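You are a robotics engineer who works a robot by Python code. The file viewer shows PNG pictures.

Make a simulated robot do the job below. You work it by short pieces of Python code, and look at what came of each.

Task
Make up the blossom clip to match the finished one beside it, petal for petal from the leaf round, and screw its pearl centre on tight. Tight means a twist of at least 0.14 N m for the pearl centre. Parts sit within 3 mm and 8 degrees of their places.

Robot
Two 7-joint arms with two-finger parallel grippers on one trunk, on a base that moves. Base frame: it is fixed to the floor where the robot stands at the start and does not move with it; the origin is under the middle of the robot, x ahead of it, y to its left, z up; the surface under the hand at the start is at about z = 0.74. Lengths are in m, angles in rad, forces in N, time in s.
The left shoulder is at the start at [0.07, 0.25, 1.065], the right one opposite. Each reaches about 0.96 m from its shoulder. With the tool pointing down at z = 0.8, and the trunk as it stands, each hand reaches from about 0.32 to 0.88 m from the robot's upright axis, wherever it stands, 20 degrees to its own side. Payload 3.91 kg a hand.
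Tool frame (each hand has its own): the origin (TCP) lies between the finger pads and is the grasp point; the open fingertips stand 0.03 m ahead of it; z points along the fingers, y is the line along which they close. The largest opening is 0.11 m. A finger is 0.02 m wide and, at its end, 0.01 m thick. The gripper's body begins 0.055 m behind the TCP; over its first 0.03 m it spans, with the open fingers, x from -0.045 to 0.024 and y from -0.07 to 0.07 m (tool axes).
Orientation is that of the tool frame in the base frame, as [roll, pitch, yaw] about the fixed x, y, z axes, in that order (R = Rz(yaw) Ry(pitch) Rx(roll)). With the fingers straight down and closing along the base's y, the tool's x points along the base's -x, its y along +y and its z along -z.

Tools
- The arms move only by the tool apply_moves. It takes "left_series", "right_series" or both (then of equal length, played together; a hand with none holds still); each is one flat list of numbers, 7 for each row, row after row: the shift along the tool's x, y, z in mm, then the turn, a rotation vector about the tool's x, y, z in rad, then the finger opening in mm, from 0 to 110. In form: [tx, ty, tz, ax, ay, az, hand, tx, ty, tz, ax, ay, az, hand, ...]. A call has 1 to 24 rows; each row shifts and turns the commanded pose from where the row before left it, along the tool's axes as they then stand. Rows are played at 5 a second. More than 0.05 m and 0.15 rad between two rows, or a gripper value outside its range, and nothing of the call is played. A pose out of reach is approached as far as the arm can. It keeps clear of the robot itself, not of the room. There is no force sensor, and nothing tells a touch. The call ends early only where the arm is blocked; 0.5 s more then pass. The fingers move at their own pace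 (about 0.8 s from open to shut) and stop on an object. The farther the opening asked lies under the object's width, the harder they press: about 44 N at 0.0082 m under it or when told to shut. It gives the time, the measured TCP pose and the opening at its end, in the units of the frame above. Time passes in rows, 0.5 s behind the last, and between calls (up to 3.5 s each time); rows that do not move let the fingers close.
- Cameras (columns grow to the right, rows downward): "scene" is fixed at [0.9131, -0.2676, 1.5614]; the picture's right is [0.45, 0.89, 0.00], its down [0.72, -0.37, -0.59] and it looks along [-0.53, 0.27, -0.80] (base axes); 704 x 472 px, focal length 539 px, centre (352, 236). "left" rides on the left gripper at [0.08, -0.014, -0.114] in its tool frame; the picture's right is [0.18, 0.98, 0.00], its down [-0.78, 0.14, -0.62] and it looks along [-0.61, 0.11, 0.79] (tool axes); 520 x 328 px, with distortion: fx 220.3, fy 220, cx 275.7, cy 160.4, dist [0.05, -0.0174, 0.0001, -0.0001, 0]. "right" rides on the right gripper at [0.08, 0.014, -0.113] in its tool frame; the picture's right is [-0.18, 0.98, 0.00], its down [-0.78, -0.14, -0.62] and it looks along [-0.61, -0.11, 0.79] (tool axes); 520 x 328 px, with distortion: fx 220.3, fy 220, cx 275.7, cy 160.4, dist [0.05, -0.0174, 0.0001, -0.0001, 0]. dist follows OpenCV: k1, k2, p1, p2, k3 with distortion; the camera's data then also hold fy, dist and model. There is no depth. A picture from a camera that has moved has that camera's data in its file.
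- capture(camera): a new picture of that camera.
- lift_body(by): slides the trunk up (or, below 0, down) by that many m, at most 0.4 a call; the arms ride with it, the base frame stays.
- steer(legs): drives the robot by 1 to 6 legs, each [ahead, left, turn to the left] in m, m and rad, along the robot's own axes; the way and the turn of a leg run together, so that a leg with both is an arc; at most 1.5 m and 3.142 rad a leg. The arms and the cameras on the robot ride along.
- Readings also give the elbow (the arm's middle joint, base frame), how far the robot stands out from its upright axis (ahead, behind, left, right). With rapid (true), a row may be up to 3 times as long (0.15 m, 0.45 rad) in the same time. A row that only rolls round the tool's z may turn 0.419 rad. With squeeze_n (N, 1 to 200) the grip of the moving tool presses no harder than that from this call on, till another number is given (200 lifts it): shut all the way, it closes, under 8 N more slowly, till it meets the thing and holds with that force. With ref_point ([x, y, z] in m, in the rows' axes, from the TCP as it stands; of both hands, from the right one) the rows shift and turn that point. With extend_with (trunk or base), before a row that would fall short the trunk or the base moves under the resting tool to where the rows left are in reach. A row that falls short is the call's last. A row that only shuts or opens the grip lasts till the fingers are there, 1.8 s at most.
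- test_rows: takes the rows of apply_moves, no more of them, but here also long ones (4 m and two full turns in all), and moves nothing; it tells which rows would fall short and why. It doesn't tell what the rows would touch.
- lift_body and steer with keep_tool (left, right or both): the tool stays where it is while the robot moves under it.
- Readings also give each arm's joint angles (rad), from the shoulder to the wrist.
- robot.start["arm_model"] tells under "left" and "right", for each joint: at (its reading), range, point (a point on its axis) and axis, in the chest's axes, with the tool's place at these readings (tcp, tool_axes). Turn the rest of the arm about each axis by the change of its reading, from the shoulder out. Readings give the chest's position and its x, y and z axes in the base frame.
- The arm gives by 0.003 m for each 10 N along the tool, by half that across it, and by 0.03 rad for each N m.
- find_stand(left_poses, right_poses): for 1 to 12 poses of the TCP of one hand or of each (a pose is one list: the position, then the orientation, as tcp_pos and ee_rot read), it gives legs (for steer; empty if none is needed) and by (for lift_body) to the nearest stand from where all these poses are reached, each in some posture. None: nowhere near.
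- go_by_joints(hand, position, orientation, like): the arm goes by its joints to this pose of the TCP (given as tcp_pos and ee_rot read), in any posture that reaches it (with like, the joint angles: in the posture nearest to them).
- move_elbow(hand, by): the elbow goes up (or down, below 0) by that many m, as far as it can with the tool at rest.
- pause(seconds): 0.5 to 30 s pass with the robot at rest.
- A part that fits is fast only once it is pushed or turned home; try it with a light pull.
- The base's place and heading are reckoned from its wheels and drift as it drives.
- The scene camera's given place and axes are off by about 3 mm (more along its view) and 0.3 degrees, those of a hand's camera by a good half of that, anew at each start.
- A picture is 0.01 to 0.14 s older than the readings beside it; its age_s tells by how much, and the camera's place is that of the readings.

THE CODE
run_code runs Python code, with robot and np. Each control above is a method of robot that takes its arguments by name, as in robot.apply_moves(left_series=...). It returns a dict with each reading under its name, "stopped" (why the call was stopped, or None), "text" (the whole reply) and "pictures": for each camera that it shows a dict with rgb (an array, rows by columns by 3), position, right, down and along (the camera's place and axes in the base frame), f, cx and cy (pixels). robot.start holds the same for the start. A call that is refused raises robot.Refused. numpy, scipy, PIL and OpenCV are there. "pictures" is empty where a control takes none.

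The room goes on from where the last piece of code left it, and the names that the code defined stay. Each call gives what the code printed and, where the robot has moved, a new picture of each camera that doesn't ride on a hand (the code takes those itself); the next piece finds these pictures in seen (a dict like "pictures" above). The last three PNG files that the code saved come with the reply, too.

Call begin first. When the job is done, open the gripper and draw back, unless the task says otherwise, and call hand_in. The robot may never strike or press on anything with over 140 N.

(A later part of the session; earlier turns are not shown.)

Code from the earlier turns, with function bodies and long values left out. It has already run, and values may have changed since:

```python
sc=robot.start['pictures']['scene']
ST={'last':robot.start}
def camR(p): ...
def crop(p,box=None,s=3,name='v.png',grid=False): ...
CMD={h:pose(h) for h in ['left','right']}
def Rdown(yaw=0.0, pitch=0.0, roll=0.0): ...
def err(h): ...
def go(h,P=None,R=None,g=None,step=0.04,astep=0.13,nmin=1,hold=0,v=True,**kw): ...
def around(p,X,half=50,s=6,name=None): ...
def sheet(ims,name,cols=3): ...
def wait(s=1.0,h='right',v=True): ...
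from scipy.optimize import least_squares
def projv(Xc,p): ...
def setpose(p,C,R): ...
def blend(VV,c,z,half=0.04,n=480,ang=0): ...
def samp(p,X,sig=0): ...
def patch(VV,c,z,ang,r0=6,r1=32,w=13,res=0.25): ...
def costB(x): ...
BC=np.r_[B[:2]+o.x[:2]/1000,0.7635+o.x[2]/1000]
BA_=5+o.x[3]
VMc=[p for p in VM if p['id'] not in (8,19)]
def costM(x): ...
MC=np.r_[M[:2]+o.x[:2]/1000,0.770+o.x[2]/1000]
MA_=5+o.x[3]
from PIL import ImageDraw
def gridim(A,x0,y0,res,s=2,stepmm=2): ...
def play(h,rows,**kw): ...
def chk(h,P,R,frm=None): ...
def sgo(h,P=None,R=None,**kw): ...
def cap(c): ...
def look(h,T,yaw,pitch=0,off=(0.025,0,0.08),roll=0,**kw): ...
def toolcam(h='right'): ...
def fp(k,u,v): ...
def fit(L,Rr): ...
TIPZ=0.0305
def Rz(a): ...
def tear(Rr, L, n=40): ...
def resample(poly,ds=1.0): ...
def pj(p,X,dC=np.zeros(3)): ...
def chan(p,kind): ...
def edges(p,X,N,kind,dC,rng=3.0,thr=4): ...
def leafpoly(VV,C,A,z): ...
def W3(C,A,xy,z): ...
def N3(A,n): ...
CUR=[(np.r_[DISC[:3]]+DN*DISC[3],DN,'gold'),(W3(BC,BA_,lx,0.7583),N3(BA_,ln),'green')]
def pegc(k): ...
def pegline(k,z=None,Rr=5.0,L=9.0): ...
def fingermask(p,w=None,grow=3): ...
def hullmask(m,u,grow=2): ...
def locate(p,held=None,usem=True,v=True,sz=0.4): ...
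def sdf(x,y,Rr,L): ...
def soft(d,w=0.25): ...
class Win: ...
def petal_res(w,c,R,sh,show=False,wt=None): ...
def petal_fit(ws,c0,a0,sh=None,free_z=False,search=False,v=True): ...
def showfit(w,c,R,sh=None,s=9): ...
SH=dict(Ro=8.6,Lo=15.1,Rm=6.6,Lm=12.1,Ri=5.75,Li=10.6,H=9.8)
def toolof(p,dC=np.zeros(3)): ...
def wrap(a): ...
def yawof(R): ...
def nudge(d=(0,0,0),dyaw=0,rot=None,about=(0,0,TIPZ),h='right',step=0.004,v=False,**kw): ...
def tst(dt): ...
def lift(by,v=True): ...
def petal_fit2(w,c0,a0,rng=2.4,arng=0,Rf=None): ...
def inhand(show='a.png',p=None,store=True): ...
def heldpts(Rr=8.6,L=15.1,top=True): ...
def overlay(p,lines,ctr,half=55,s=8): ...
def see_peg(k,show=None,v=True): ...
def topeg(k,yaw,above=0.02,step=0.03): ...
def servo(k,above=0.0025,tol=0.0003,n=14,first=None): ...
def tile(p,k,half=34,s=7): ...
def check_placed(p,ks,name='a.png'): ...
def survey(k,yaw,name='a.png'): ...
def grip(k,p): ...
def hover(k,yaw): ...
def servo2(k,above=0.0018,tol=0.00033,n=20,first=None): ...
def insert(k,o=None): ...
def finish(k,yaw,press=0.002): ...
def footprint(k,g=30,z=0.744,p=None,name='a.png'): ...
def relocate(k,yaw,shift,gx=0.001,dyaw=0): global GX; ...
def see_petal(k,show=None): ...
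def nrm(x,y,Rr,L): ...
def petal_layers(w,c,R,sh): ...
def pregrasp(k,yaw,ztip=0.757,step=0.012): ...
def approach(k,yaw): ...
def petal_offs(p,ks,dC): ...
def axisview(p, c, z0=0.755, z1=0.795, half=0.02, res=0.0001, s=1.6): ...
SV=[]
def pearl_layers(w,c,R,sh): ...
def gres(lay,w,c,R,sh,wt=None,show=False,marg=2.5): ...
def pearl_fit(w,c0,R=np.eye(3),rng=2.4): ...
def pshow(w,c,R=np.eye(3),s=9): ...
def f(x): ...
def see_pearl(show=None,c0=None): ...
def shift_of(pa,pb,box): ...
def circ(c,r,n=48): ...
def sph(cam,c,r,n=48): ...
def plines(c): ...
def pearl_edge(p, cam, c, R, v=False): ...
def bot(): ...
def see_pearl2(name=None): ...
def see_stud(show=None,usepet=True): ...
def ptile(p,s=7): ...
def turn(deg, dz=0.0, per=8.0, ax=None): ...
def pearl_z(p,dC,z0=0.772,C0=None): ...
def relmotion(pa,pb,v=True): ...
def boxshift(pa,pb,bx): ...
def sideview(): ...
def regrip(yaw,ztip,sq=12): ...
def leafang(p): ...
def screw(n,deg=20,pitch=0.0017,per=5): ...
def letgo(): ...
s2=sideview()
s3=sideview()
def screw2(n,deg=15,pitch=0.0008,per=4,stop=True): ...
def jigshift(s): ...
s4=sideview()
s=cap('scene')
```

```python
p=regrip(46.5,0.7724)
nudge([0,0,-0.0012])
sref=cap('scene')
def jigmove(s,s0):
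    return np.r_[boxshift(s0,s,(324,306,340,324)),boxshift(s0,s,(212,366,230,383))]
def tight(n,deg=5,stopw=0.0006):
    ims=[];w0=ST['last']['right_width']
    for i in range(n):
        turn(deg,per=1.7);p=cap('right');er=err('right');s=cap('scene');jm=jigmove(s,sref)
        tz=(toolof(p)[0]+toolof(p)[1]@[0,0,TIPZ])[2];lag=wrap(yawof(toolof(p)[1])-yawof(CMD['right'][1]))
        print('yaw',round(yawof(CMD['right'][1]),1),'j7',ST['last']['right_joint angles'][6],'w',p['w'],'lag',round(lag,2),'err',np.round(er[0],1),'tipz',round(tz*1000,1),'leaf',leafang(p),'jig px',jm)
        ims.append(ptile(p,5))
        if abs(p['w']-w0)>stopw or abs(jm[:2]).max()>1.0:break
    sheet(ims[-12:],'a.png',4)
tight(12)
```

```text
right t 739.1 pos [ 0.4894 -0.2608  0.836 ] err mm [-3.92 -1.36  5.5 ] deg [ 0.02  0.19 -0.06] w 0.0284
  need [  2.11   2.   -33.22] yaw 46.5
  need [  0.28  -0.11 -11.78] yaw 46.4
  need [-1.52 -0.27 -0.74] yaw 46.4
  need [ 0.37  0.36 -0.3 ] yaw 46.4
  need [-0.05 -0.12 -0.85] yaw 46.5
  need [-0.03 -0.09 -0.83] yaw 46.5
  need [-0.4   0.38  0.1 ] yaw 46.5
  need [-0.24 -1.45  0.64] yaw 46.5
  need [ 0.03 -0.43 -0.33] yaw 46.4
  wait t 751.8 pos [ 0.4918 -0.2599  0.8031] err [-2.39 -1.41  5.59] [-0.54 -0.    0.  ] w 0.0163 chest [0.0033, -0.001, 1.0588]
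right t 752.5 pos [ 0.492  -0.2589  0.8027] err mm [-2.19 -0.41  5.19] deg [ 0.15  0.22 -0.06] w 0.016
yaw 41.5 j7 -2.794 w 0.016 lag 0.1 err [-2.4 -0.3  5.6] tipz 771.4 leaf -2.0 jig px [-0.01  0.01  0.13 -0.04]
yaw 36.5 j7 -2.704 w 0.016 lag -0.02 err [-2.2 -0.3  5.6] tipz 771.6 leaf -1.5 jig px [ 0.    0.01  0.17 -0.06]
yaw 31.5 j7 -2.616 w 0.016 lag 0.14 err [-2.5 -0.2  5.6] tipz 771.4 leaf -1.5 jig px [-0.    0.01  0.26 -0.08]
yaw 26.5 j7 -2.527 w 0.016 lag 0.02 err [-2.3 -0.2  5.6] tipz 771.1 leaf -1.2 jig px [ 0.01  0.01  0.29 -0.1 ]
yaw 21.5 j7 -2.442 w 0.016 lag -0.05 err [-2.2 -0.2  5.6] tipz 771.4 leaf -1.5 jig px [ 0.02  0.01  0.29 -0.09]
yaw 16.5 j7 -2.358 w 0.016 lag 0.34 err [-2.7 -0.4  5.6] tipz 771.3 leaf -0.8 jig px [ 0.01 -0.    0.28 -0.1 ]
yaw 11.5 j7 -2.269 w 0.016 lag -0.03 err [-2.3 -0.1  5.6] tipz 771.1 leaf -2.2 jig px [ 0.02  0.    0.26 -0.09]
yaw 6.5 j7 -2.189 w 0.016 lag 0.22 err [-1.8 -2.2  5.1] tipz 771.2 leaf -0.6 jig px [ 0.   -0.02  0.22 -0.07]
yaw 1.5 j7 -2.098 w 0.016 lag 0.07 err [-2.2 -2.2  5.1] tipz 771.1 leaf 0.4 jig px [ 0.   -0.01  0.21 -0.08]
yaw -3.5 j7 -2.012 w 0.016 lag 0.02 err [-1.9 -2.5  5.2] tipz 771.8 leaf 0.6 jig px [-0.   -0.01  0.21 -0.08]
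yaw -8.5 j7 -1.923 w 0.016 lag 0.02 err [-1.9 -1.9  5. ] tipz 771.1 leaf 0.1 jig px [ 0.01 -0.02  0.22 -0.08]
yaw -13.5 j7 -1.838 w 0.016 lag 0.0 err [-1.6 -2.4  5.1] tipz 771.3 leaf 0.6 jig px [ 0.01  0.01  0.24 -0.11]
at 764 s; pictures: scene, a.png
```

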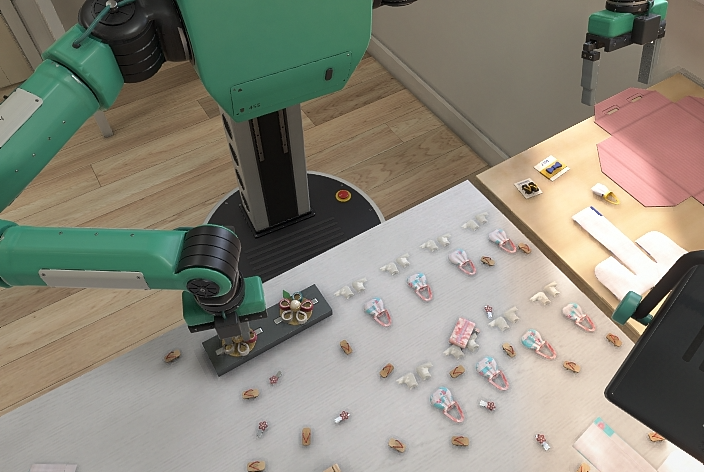

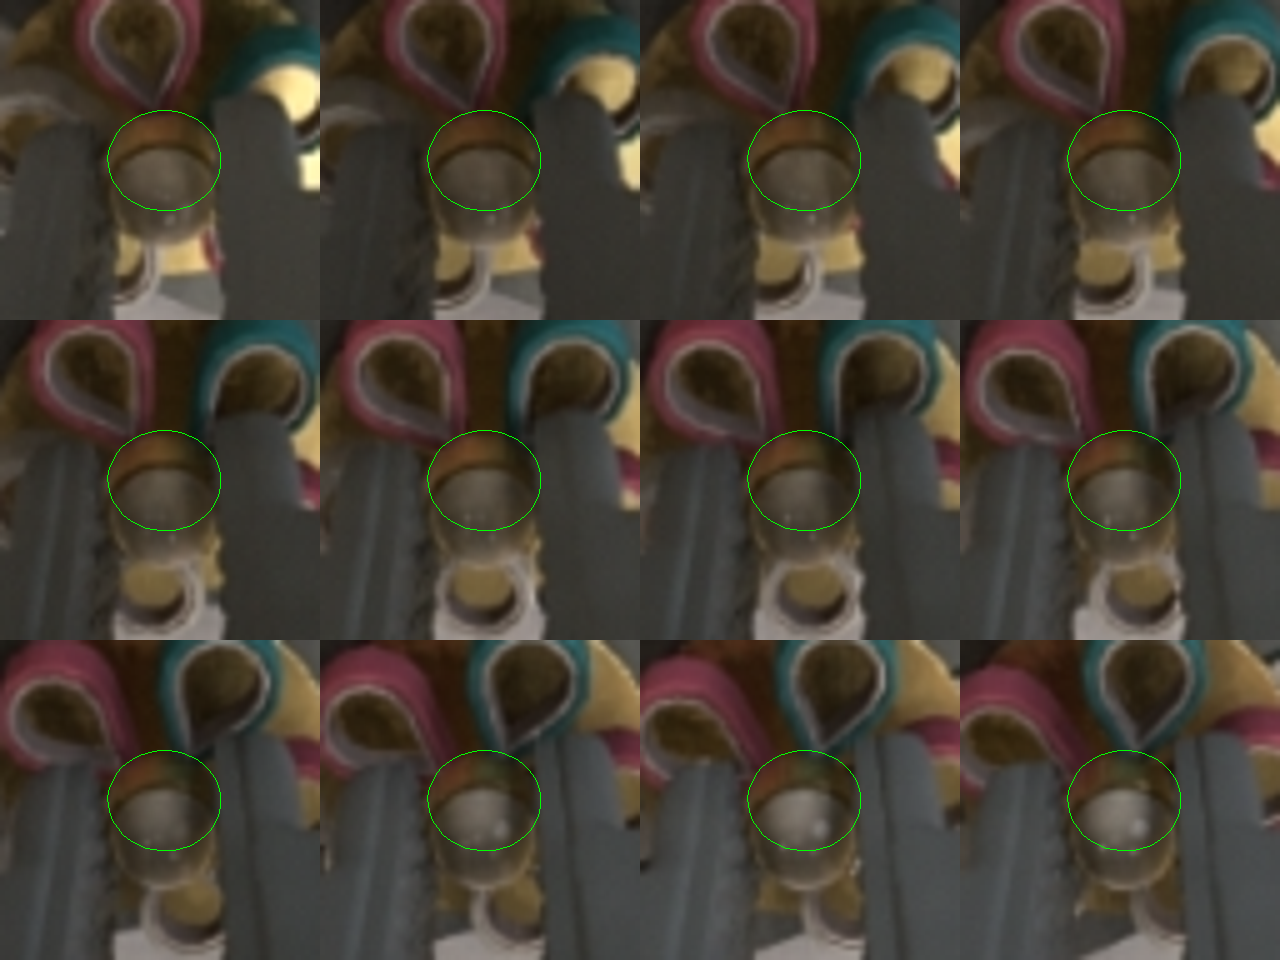

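```python
def tight(n,deg=5,stopw=0.0006,per=2.0):
    ims=[];w0=ST['last']['right_width']
    for i in range(n):
        turn(deg,per=per);p=cap('right');er=err('right');s=cap('scene');jm=boxshift(sref,s,(324,306,340,324))
        tz=(toolof(p)[0]+toolof(p)[1]@[0,0,TIPZ])[2];lag=wrap(yawof(toolof(p)[1])-yawof(CMD['right'][1]))
        print('yaw',round(yawof(CMD['right'][1]),1),'j7',ST['last']['right_joint angles'][6],'w',p['w'],'lag',round(lag,2),'err',np.round(er[0],1),'tipz',round(tz*1000,1),'leaf',leafang(p),'jig px',jm)
        ims.append(ptile(p,5))
        if abs(p['w']-w0)>stopw or abs(jm).max()>1.0:break
    sheet(ims[-12:],'a.png',4)
tight(20,8,0.0004)
```

```text
yaw -21.5 j7 -1.7 w 0.016 lag 0.1 err [-2.6 -1.6  4.8] tipz 770.7 leaf -0.5 jig px [0.02 0.01]
yaw -29.5 j7 -1.553 w 0.016 lag -0.08 err [-2.3 -1.1  4.7] tipz 770.9 leaf -1.5 jig px [0.01 0.02]
yaw -37.5 j7 -1.412 w 0.016 lag -0.16 err [-2.8 -0.7  5.8] tipz 771.5 leaf -2.2 jig px [0.01 0.01]
yaw -45.5 j7 -1.281 w 0.016 lag -0.03 err [-1.1 -2.4  5.5] tipz 771.3 leaf 0.5 jig px [0.   0.02]
yaw -53.5 j7 -1.14 w 0.016 lag 0.03 err [-1.5 -2.5  5.4] tipz 771.6 leaf -0.2 jig px [0.01 0.03]
yaw -61.5 j7 -0.997 w 0.016 lag -0.0 err [-3.  -1.3  4.7] tipz 770.6 leaf -2.2 jig px [-0.    0.03]
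yaw -69.5 j7 -0.857 w 0.016 lag -0.09 err [-2.8 -1.5  4.7] tipz 771.2 leaf -0.7 jig px [0.   0.04]
yaw -77.5 j7 -0.726 w 0.016 lag 0.3 err [-2.7 -1.8  4.7] tipz 770.6 leaf -0.6 jig px [0.   0.03]
yaw -85.5 j7 -0.581 w 0.016 lag 0.04 err [-1.2 -0.7  6.4] tipz 771.4 leaf nan jig px [0.01 0.03]
yaw -93.5 j7 -0.442 w 0.016 lag -0.08 err [-1.3 -0.8  6.5] tipz 771.4 leaf nan jig px [-0.    0.03]
yaw -101.5 j7 -0.305 w 0.016 lag 0.15 err [-1.  -0.7  6.2] tipz 772.2 leaf nan jig px [0.01 0.01]
yaw -109.5 j7 -0.171 w 0.016 lag 0.3 err [-0.8 -0.6  6.1] tipz 771.5 leaf nan jig px [-0.    0.01]
yaw -117.5 j7 -0.033 w 0.016 lag 0.36 err [-0.8 -0.6  6.1] tipz 771.2 leaf nan jig px [ 0.01 -0.  ]
yaw -125.5 j7 0.106 w 0.0165 lag 0.44 err [-0.8 -0.9  4.3] tipz 771.0 leaf nan jig px [-0.    0.01]
at 780 s; pictures: scene, a.png
```

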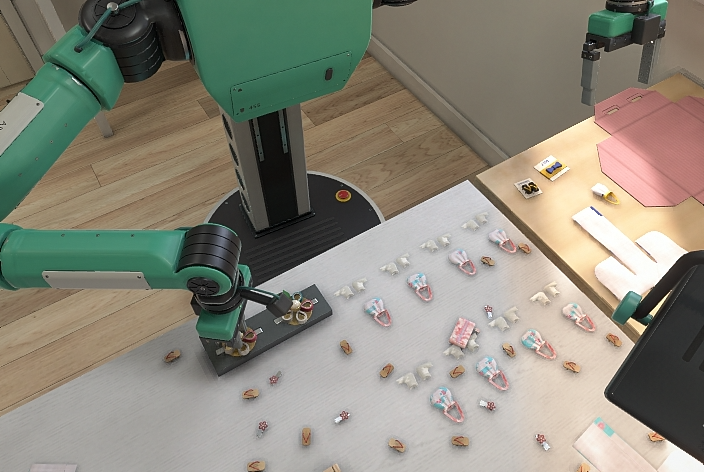

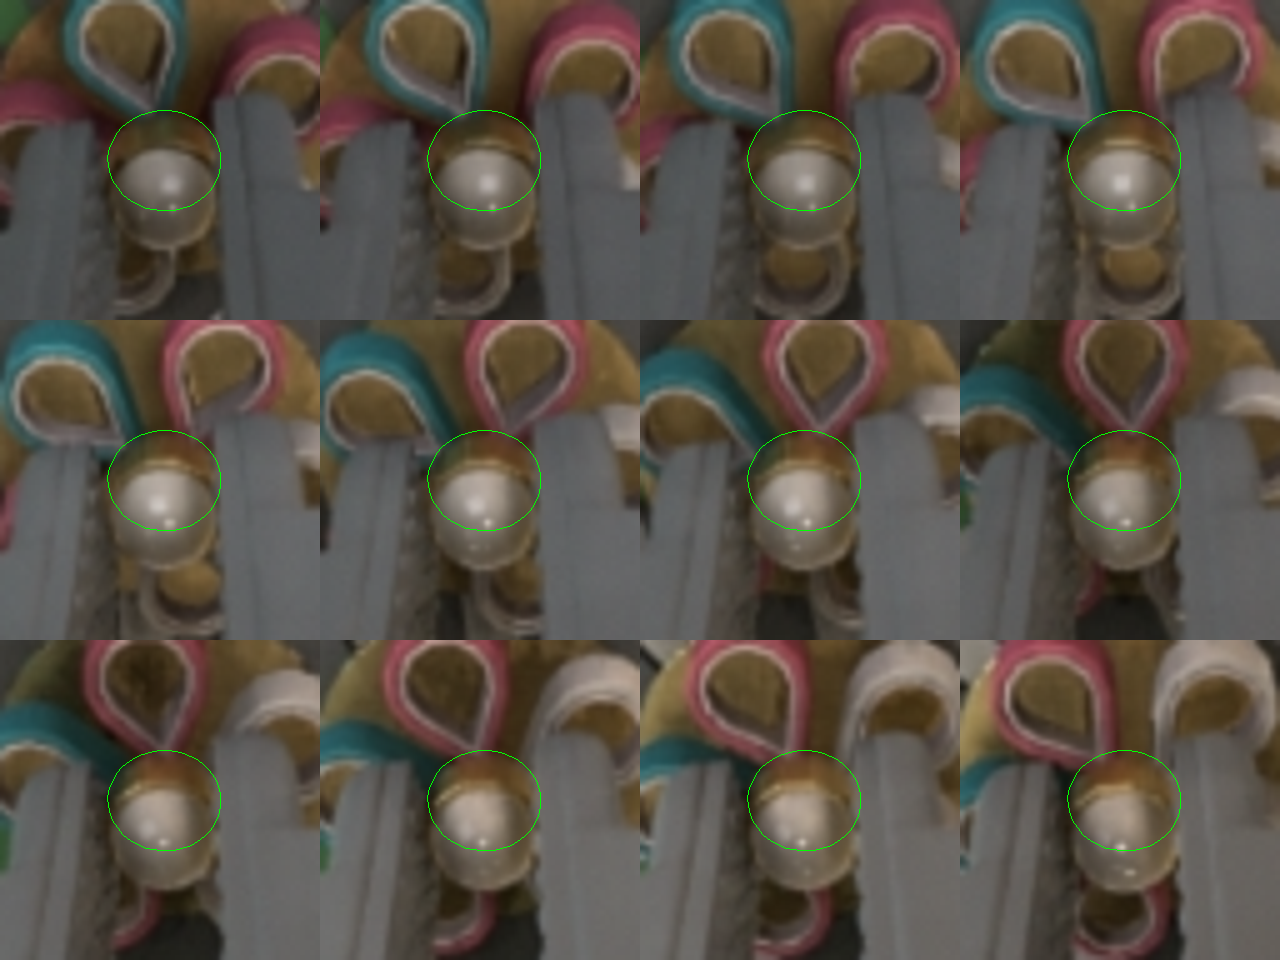

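```python
go('right',hold=3,squeeze_n=15)
nudge([0,0,-0.0006],v=True)
tight(4,3,0.0006,per=1.0)
```

```text
right t 780.5 pos [ 0.4934 -0.2592  0.8006] err mm [-0.57 -0.96  4.29] deg [-0.05 -0.15 -0.01] w 0.0165
right t 781.0 pos [ 0.4933 -0.2592  0.8006] err mm [-0.67 -0.96  4.89] deg [-0.05 -0.15 -0.01] w 0.0165
yaw -128.5 j7 0.162 w 0.0163 lag 0.31 err [-1.1 -0.8  5. ] tipz 771.0 leaf nan jig px [-0.01  0.02]
yaw -131.5 j7 0.215 w 0.0165 lag 0.22 err [-0.9 -0.5  4.9] tipz 770.6 leaf nan jig px [-0.02  0.  ]
yaw -134.5 j7 0.264 w 0.0171 lag 0.38 err [-0.9 -0.5  4.9] tipz 770.7 leaf nan jig px [-0.04  0.  ]
yaw -137.5 j7 0.316 w 0.0172 lag 0.05 err [-0.8 -1.1  4.9] tipz 770.7 leaf nan jig px [-0.03  0.02]
at 785 s; pictures: scene, a.png
```

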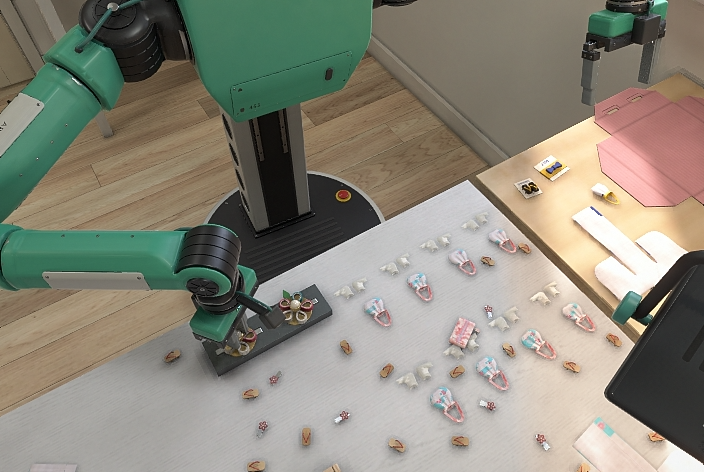

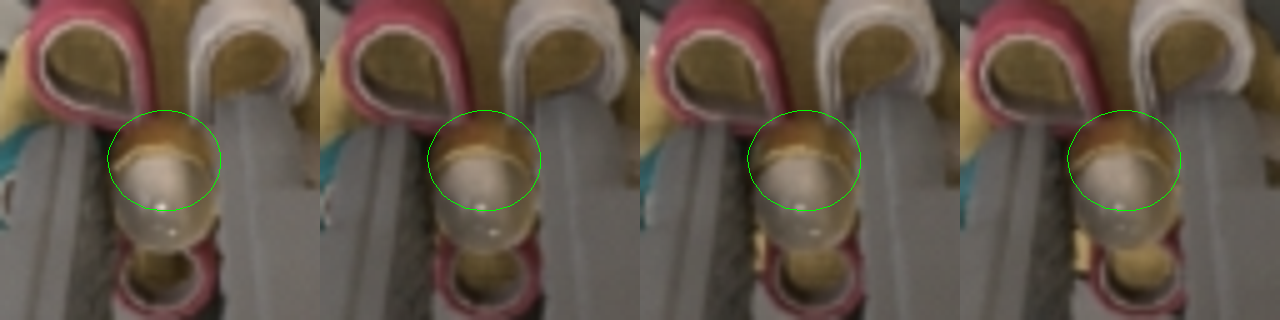

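```python
pa_=cap('right')
go('right',g=24,hold=3);pb_=cap('right');relmotion(pa_,pb_)
nudge([0,0,0.0012]);turn(-13,per=4);wait(0.5)
p=cap('right');print('tipz',(toolof(p)[0]+toolof(p)[1]@[0,0,TIPZ])[2])
go('right',g=0,hold=4,squeeze_n=7,v=False);wait(0.5)
go('right',hold=3,squeeze_n=22)
nudge([0,0,-0.001],v=True)
tight(10,2,0.0005,per=0.7)
```

```text
right t 786.0 pos [ 0.4915 -0.2609  0.8016] err mm [-2.5  -2.69  5.89] deg [-0.11  0.08  0.07] w 0.0238
  moved mm [-0.57 -0.69 -0.14] deg [ 0.12  0.   -0.08] n 80 med 0.089
  wait t 788.1 pos [ 0.4908 -0.2601  0.8011] err [-3.17 -1.86  4.19] [-0.25  0.06 -0.27] w 0.0237 chest [0.0037, 0.0013, 1.0599]
tipz 0.7709661075176285
  wait t 790.4 pos [ 0.4913 -0.2603  0.801 ] err [-2.67 -2.06  4.09] [ 0.1  -0.03  0.02] w 0.0161 chest [0.0039, 0.0013, 1.0599]
right t 791.3 pos [ 0.4911 -0.2603  0.801 ] err mm [-2.87 -2.06  4.09] deg [ 0.07 -0.08  0.13] w 0.0158
right t 791.8 pos [ 0.4911 -0.2603  0.801 ] err mm [-2.87 -2.06  5.09] deg [ 0.07 -0.08  0.13] w 0.0158
yaw -126.5 j7 0.122 w 0.0158 lag 0.3 err [-2.8 -2.1  5. ] tipz 771.3 leaf nan jig px [-0.03 -0.  ]
yaw -128.5 j7 0.159 w 0.0158 lag 0.22 err [-2.2 -2.1  5.9] tipz 771.2 leaf nan jig px [-0.02  0.01]
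yaw -130.5 j7 0.194 w 0.0158 lag 0.42 err [-2.2 -2.   5.9] tipz 771.0 leaf nan jig px [-0.04  0.01]
yaw -132.5 j7 0.229 w 0.0161 lag 0.35 err [-2.2 -2.   5.9] tipz 771.3 leaf nan jig px [-0.03  0.02]
yaw -134.5 j7 0.265 w 0.0161 lag 0.22 err [-2.1 -1.9  5.9] tipz 771.7 leaf nan jig px [-0.03  0.02]
yaw -136.5 j7 0.295 w 0.0161 lag 0.29 err [-2.1 -2.1  5.8] tipz 771.3 leaf nan jig px [-0.03  0.02]
yaw -138.5 j7 0.33 w 0.0161 lag 0.34 err [-2.2 -2.1  5.8] tipz 771.5 leaf nan jig px [-0.03  0.03]
yaw -140.5 j7 0.365 w 0.0161 lag 0.28 err [-2.1 -2.2  5.8] tipz 771.4 leaf nan jig px [-0.02  0.02]
yaw -142.5 j7 0.398 w 0.0161 lag 0.44 err [-2.1 -2.2  5.8] tipz 771.6 leaf nan jig px [-0.02  0.02]
yaw -144.5 j7 0.431 w 0.0161 lag 0.51 err [-2.  -2.1  5.8] tipz 771.5 leaf nan jig px [-0.02  0.04]
at 801 s; pictures: scene, a.png
```

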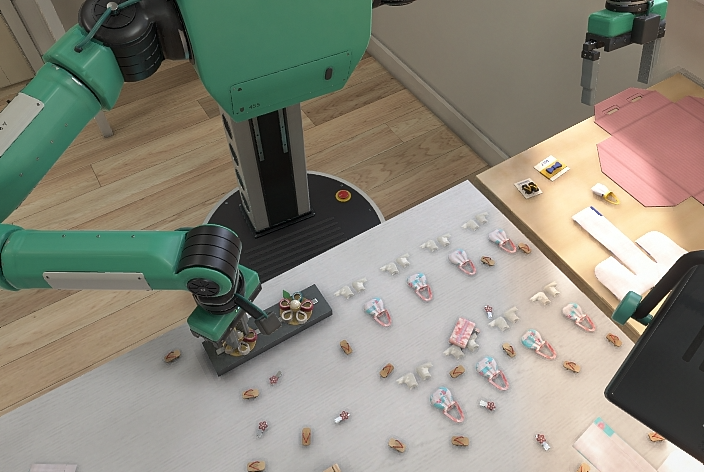

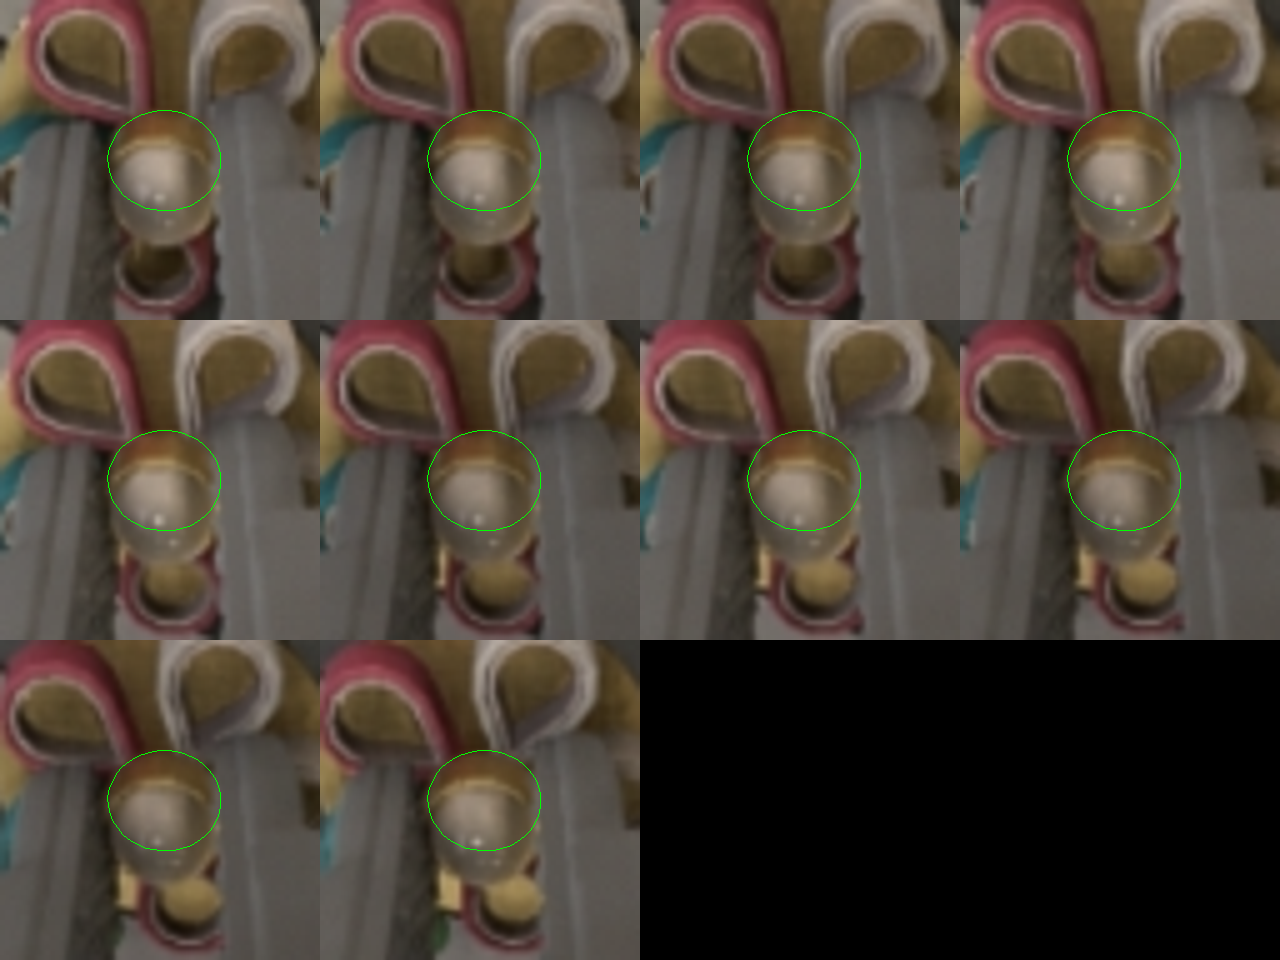

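```python
tight(2,2,0.0004,per=0.7)
pa_=cap('right');j0=ST['last']['right_joint angles'][6]
go('right',g=26,hold=4);wait(1);pb_=cap('right');relmotion(pa_,pb_)
print('j7',j0,ST['last']['right_joint angles'][6],'lag now',wrap(yawof(toolof(pb_)[1])-yawof(CMD['right'][1])))
```

```text
yaw -146.5 j7 0.466 w 0.0161 lag 0.42 err [-1.9 -2.   5.8] tipz 771.4 leaf nan jig px [-0.03  0.02]
yaw -148.5 j7 0.503 w 0.0161 lag 0.18 err [-1.8 -2.   5.8] tipz 771.4 leaf nan jig px [-0.01  0.04]
right t 804.1 pos [ 0.493  -0.2588  0.8013] err mm [-1.03 -0.6   5.39] deg [-0.01 -0.39 -0.27] w 0.0261
  wait t 805.1 pos [ 0.4929 -0.2588  0.8013] err [-1.13 -0.6   5.39] [-0.01 -0.39 -0.27] w 0.0261 chest [0.0038, -0.0002, 1.0597]
  moved mm [ 0.9   0.2  -0.37] deg [ 0.23 -0.73 -0.52] n 89 med 0.091
j7 0.503 0.513 lag now -0.25063949492283655
at 805 s; pictures: scene, a.png
```

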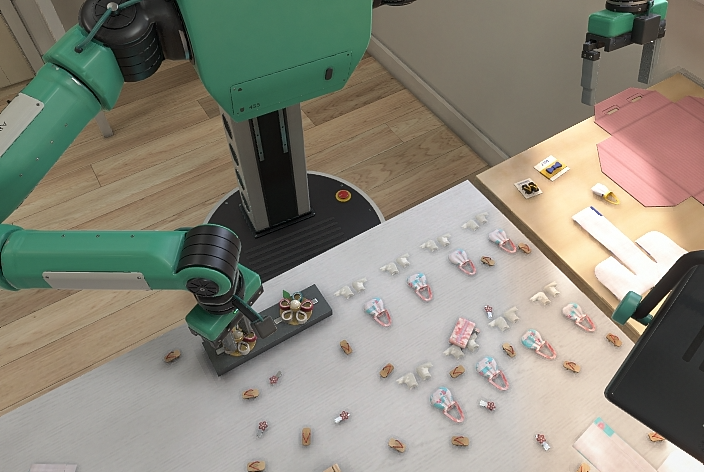

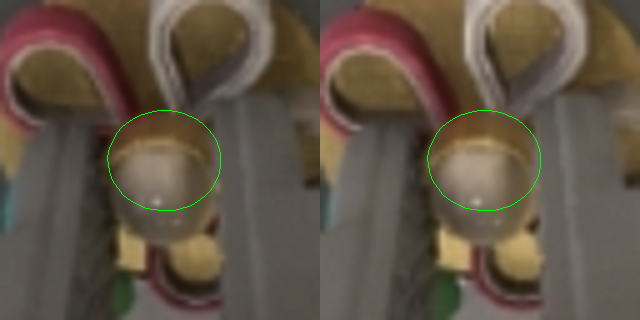

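```python
nudge([0,0,0.0006]);turn(-3,per=1.5)
go('right',g=0,hold=4,squeeze_n=7,v=False);wait(0.5)
go('right',hold=3,squeeze_n=15)
nudge([0,0,-0.0008],v=True)
tight(4,2.5,0.0007,per=0.9)
go('right',g=28,hold=3)
nudge([0,0,0.012],step=0.004);nudge([0,0,0.028],step=0.008)
fin=[]
for yaw in (-140,-50):
    p=look('right',BC,yaw,0,off=(0.025,0,0.08),step=0.02,g=60);fin.append(p)
check_placed(fin[0],range(5),'b.png');check_placed(fin[1],range(5),'c.png')
```

```text
wait t 808.8 pos [ 0.4911 -0.26    0.8013] err [-2.92 -1.8   4.79] [-0.08 -0.25 -0.24] w 0.0164 chest [0.004, 0.001, 1.0607]
right t 809.7 pos [ 0.4914 -0.2602  0.8013] err mm [-2.62 -2.    4.79] deg [-0.05 -0.09 -0.24] w 0.0161
right t 810.2 pos [ 0.4913 -0.2602  0.8013] err mm [-2.72 -2.    5.59] deg [-0.08 -0.25 -0.24] w 0.0161
yaw -148.0 j7 0.499 w 0.0161 lag 0.31 err [-2.5 -1.6  5.5] tipz 770.7 leaf nan jig px [-0.01  0.02]
yaw -150.5 j7 0.539 w 0.0162 lag 0.24 err [-2.5 -1.8  5.5] tipz 770.8 leaf nan jig px [-0.01  0.01]
yaw -153.0 j7 0.586 w 0.0165 lag 0.1 err [-2.7 -1.9  5.6] tipz 771.1 leaf nan jig px [-0.02  0.03]
yaw -155.5 j7 0.632 w 0.0166 lag -0.07 err [-3.  -2.   5.6] tipz 770.8 leaf nan jig px [-0.    0.04]
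right t 815.0 pos [ 0.4923 -0.2593  0.8017] err mm [-1.75 -1.11  5.99] deg [-0.05  0.05 -0.03] w 0.0277
right t 818.6 pos [ 0.4713 -0.2757  0.8488] err mm [-2.65 -0.4   4.76] deg [-0.24  0.25 -0.12] w 0.0598
right t 823.4 pos [ 0.5069 -0.28    0.8493] err mm [-2.27 -1.62  5.26] deg [-0.25  0.21 -0.28] w 0.0598
  locate d [ 0.94 -0.15  0.6 ] n 148 med 0.24
  peg 0 off [-0.34 -0.59] deg 2.3 rms 15.2
  peg 1 off [ 0.05 -0.66] deg 13.1 rms 18.1
  peg 2 off [ 0.62 -0.33] deg -2.9 rms 25.3
  peg 3 off [0.03 0.31] deg -2.8 rms 21.5
  peg 4 off [-0.53 -0.12] deg -17.1 rms 16.2
  locate d [ 0.18 -0.61  0.12] n 93 med 0.25
  peg 0 off [-0.27 -0.56] deg -5.9 rms 24.5
  peg 1 off [ 0.43 -1.03] deg -21.3 rms 17.6
  peg 2 off [ 0.81 -0.6 ] deg 18.2 rms 16.8
  peg 3 off [0.45 0.36] deg 21.8 rms 16.5
  peg 4 off [-0.31 -0.11] deg 13.9 rms 19.3
at 824 s; pictures: scene, a.png, b.png, c.png
```

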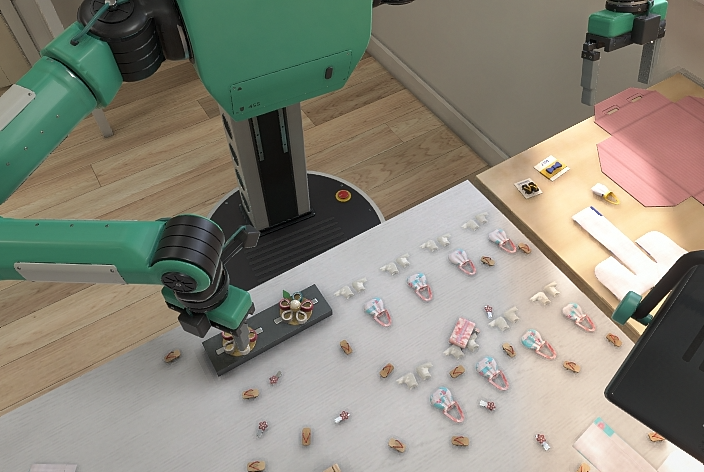

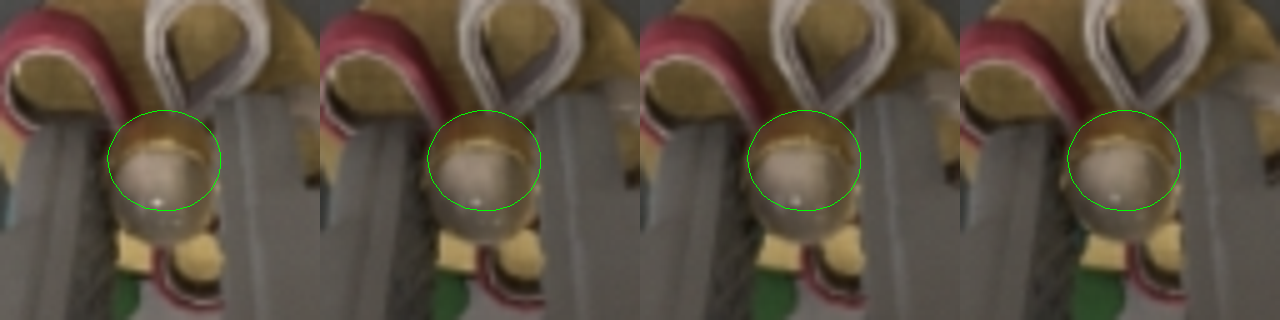

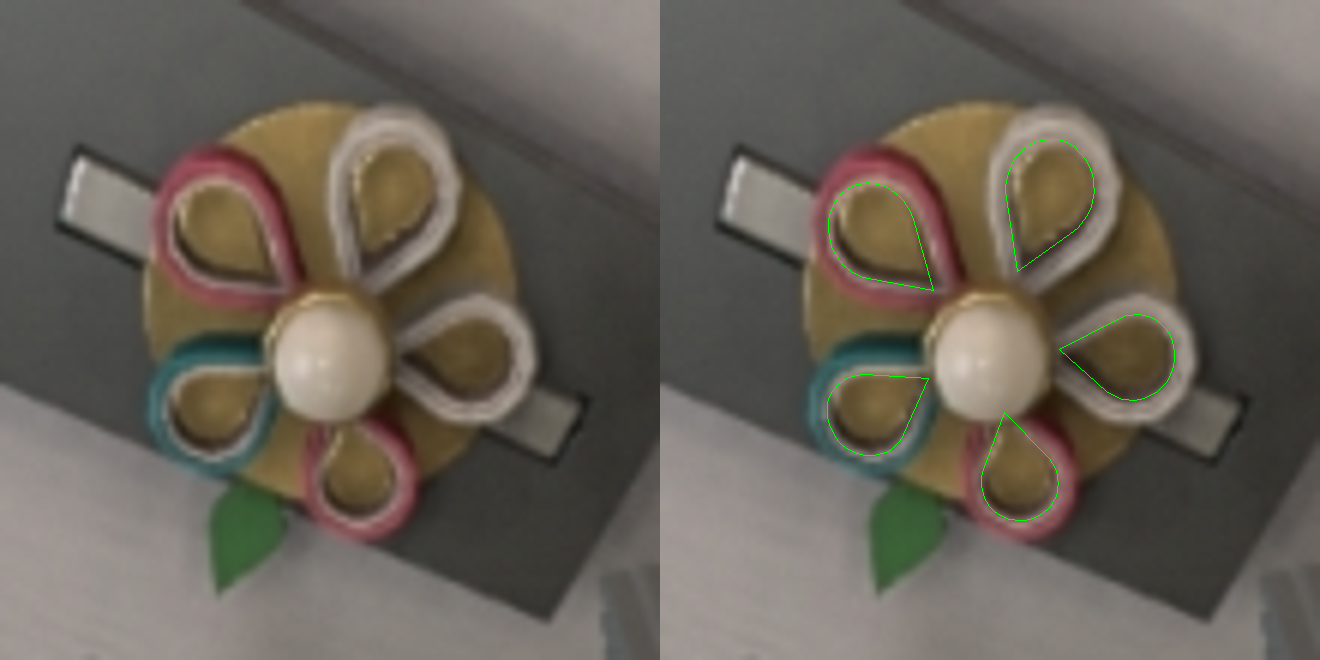

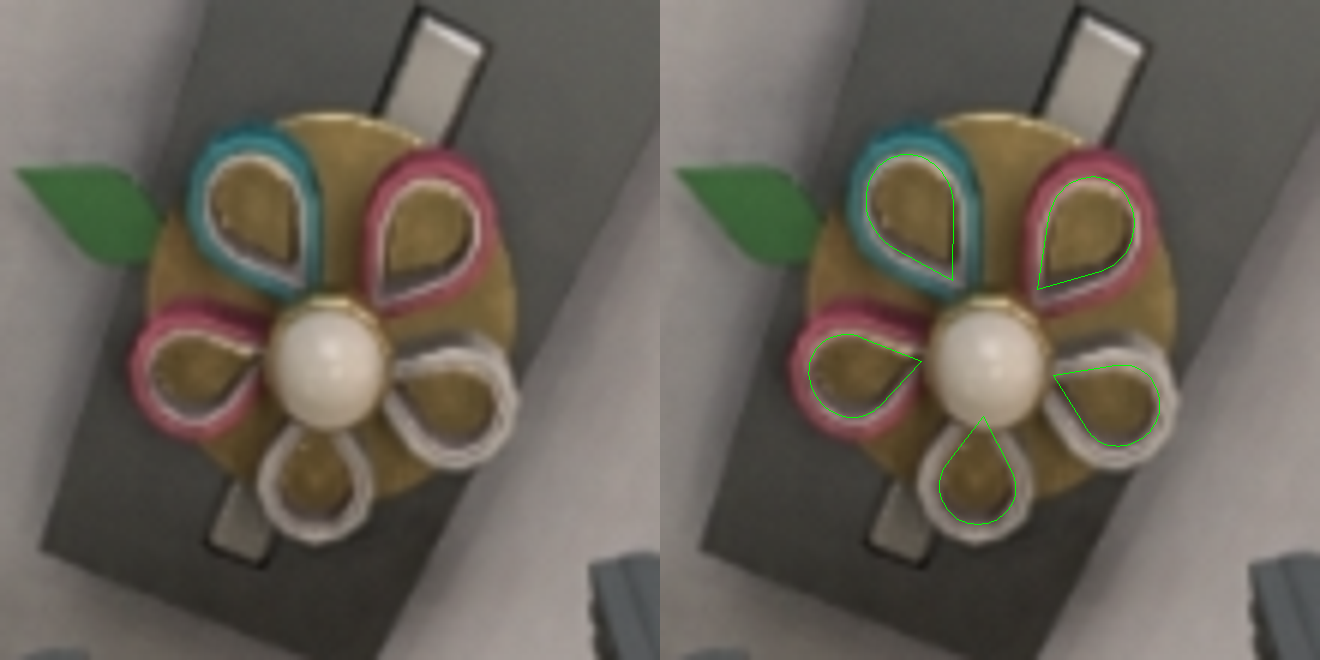

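```python
def final_fit(p):
    dC=locate(p,v=False);q=dict(p);setpose(q,p['position']+dC,camR(p))
    m=np.zeros((328,520),np.uint8);hullmask(m,pj(q,np.r_[circ(np.r_[BC[:2],0.7695],0.009),circ(np.r_[BC[:2],0.777],0.009),circ(np.r_[BC[:2],0.785],0.005)]),1)
    out=[]
    for k in range(5):
        c,a=pegc(k);c=np.r_[c[:2],0.7694]
        w=Win(p,q,c+Rz(a)@[-0.003,0,-0.003],24,w=p['w']);w.ok&=m[w.box[1]:w.box[3],w.box[0]:w.box[2]]==0
        w.ok&=w.down(petal_layers(w,c,Rz(a),SH)[1])<0.3
        c2,a2,rms=petal_fit2(w,c,a,rng=0);out.append(np.r_[(c2-c)[:2]*1000,a2-a])
    print(np.round(out,1).tolist())
for p in fin:final_fit(p)
sgo('right',[0.49,-0.26,0.86],Rdown(0),g=70)
p=look('right',np.r_[BC[:2],0.772],0,-42,off=(0.025,0,0.065),g=70);pb=p
p=look('right',np.r_[MC[:2],0.772],0,-42,off=(0.025,0,0.065),g=70)
sheet([around(pb,BC+[0,0,0.003],60,7),around(p,np.r_[MC[:2],BC[2]+0.003],60,7)],'a.png',2)
```

```text
[[-0.5, -0.6, 2.7], [0.2, -0.8, 5.2], [0.3, -0.2, 3.4], [0.1, 0.2, -2.0], [-0.5, 0.0, 3.7]]
[[-0.3, -0.5, 3.1], [0.3, -1.0, -0.1], [0.8, -0.5, 7.6], [0.4, 0.1, 0.9], [-0.3, -0.1, 3.5]]
right t 826.6 pos [ 0.4877 -0.2615  0.8638] err mm [-2.3 -1.5  3.8] deg [ 0.09 -0.06 -0.09] w 0.0697
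right t 828.9 pos [ 0.4658 -0.2598  0.8413] err mm [-2.38 -0.57  4.27] deg [-0.15  0.06 -0.34] w 0.0697
right t 831.3 pos [ 0.4551 -0.154   0.8424] err mm [-3.78  1.72  5.37] deg [-0.15  0.06 -0.23] w 0.0697
at 832 s; pictures: scene, a.png
```

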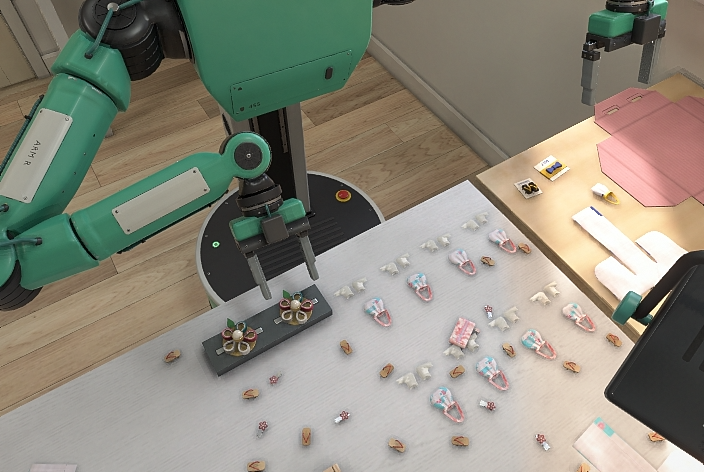

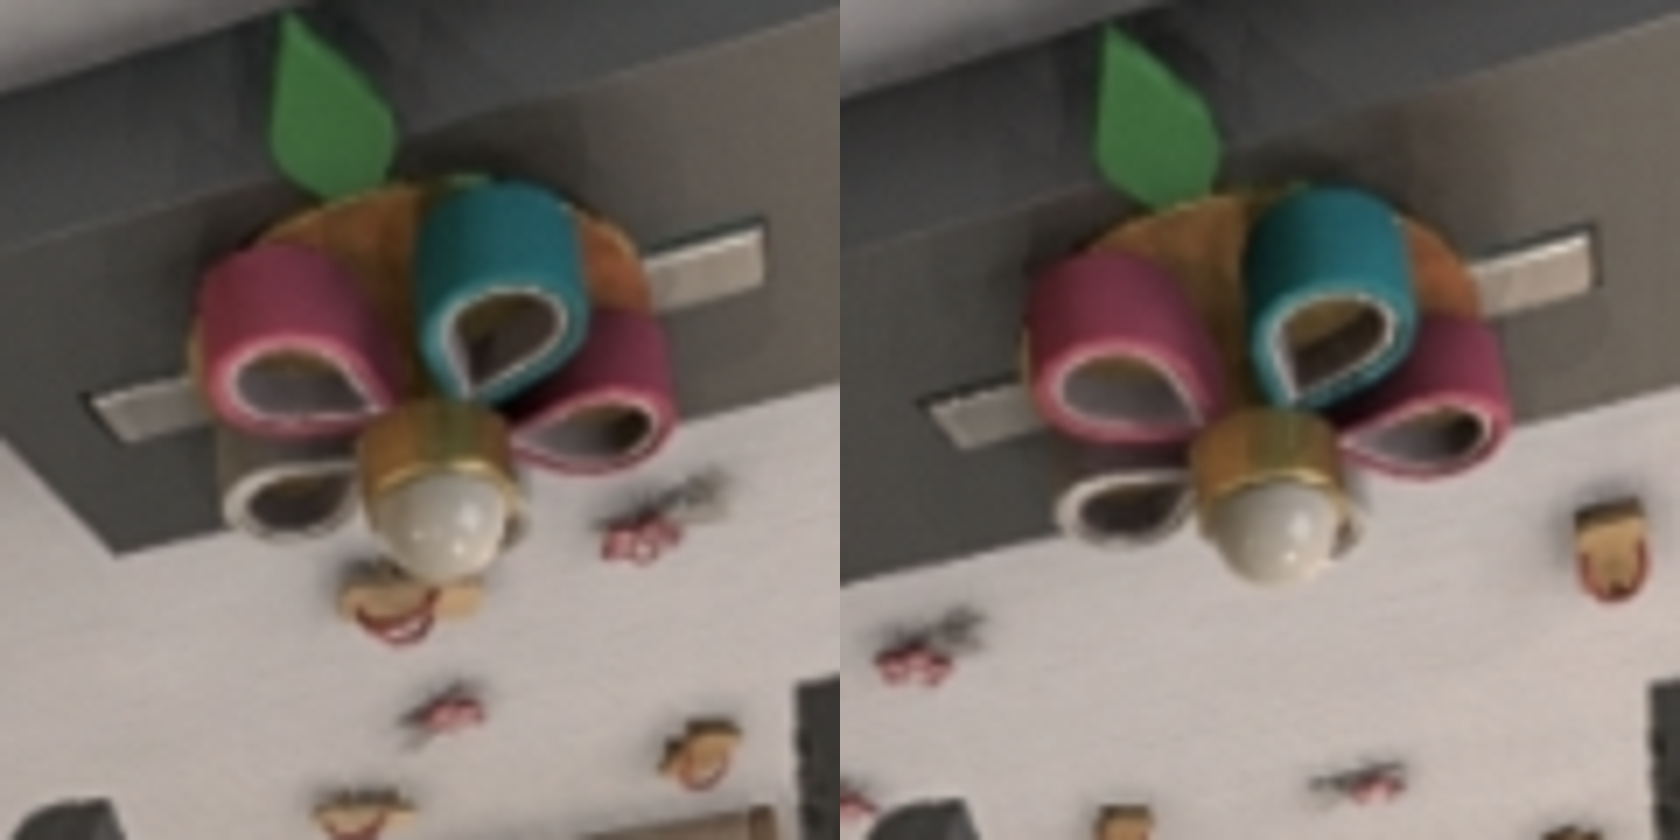

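```python
sgo('right',[0.49,-0.24,0.86],Rdown(0),g=80)
FV=[]
for yaw in (10,-60,-130,-200,-265):
    R=Rdown(yaw,12);t=chk('right',BC-R@np.array([0.045,0.01,0.062]),R)
    pit=12 if 'every' in t else 0
    P=BC-Rdown(yaw,pit)@np.array([0.045,0.01,0.062]);print('lowest tip',min((P+Rdown(yaw,pit)@[x,0,TIPZ])[2] for x in (-0.01,0.01)))
```

```text
right t 834.0 pos [ 0.4887 -0.2405  0.8648] err mm [-1.3 -0.5  4.8] deg [-0.09 -0.06 -0.15] w 0.0796
lowest tip 0.7834204730717201
lowest tip 0.7834204730717201
lowest tip 0.7834204730717201
lowest tip 0.795543966643582
lowest tip 0.795543966643582
at 834 s; pictures: scene
```

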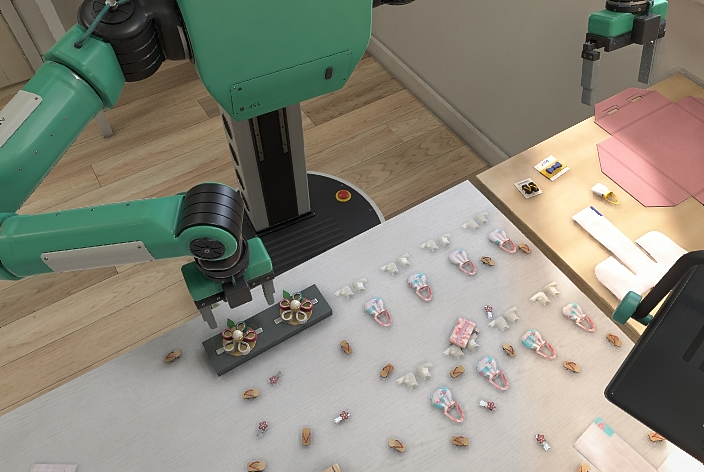

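```python
for yaw in (30,-15,-60,-105,-150,-195,-240,-275):
    p=look('right',BC,yaw,0,off=(0.035,0.012,0.066),g=80,v=False);FV.append(p)
print([round((toolof(p)[0]+toolof(p)[1]@[0,0,TIPZ])[2],3) for p in FV])
# clip heading and per-view shift from rim and leaf
def joint_clip(FV):
    dCs=[locate(p,usem=False,v=False) for p in FV];ang=0.
    for it,rng in enumerate([2.5,1.5]):
        EE=[]
        for p,dC in zip(FV,dCs):
            m=fingermask(p,p['w'])
            for k in range(5):hullmask(m,pj(p,np.r_[pegline(k,0.7585,9,15),pegline(k,0.7705,9,15)],dC),1)
            E=[]
            for X,N,kind in CUR:
                e,n,ok=edges(p,(X-BC)@Rz(ang).T+BC,N,kind,dC,rng);ij=np.clip(np.round(e).astype(int),0,[519,327]);ok&=m[ij[:,1],ij[:,0]]==0
                E.append((X[ok],e[ok],n[ok]))
            EE.append([np.concatenate(t) for t in zip(*E)])
        def f(x):
            return np.concatenate([np.r_[np.sum((pj(p,(X-BC)@Rz(x[0]).T+BC,x[1+3*i:4+3*i]/1000)-e)*n,1),x[1+3*i:4+3*i]*[0.2,0.2,1.0]] for i,(p,(X,e,n)) in enumerate(zip(FV,EE))])
        o=least_squares(f,np.r_[ang,np.ravel(dCs)*1000],loss='cauchy',f_scale=0.4);ang=o.x[0];dCs=o.x[1:].reshape(-1,3)/1000
    return ang,dCs
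ang,dCs=joint_clip(FV);print('clip turned',ang,np.round(dCs*1000,1))
Q=[]
for p,dC in zip(FV,dCs):
    q=dict(p);setpose(q,p['position']+dC,camR(p));Q.append(q)
res=[]
for k in range(5):
    a=BA_+ang+72*k;c=np.r_[(BC+Rz(a)@[0.0205,0,0])[:2],0.7694];ws=[]
    for p,q in zip(FV,Q):
        m=np.zeros((328,520),np.uint8);hullmask(m,pj(q,np.r_[circ(np.r_[BC[:2],0.7695],0.0088),circ(np.r_[BC[:2],0.777],0.0088),circ(np.r_[BC[:2],0.784],0.005)]),0)
        w=Win(p,q,c+Rz(a)@[-0.003,0,-0.003],22,w=p['w']);w.ok&=m[w.box[1]:w.box[3],w.box[0]:w.box[2]]==0
        w.ok&=w.down(petal_layers(w,c,Rz(a),SH)[1])<0.3;ws.append(w)
    c2,a2=petal_fit(ws,c,a,free_z=True,v=False);print(k,'off (radial,tang,z) mm',np.round(Rz(a).T@(c2-c)*1000,2),'deg',round(a2-a,1));res.append((c2,a2))
A=patch(Q,BC,0.7694,BA_+ang,res=0.1);Am=patch(VMc,MC,MC[2],MA_,res=0.1)
def gi(A):
    I=gridim(A,-13,6,0.1);d=ImageDraw.Draw(I)
    t=tear(6.2,11.3);d.line([((y+13)*20+1,(x+20.5-6)*20+1) for x,y in np.r_[t,t[:1]]],fill=(0,255,0));return I
sheet([gi(A[k]) for k in range(5)]+[gi(Am[2])],'a.png')
```

```text
[np.float64(0.805), np.float64(0.805), np.float64(0.804), np.float64(0.804), np.float64(0.804), np.float64(0.803), np.float64(0.805), np.float64(0.803)]
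clip turned -0.6173419882812597 [[ 1.1  0.  -0.3]
 [ 0.7  0.3  0.1]
 [ 1.  -0.1  0.2]
 [ 0.3  0.3  0.4]
 [ 1.   0.4  0.2]
 [ 1.   0.2  0.4]
 [ 1.3 -0.2 -0.1]
 [ 1.5 -0.3 -0. ]]
0 off (radial,tang,z) mm [-0.28 -0.05  0.64] deg 3.4
1 off (radial,tang,z) mm [-0.42 -0.18 -0.13] deg 2.6
2 off (radial,tang,z) mm [-0.38 -0.04 -0.13] deg 4.2
3 off (radial,tang,z) mm [-0.55  0.03  0.18] deg 4.7
4 off (radial,tang,z) mm [-0.43  0.01  0.06] deg 4.2
at 858 s; pictures: scene, a.png
```

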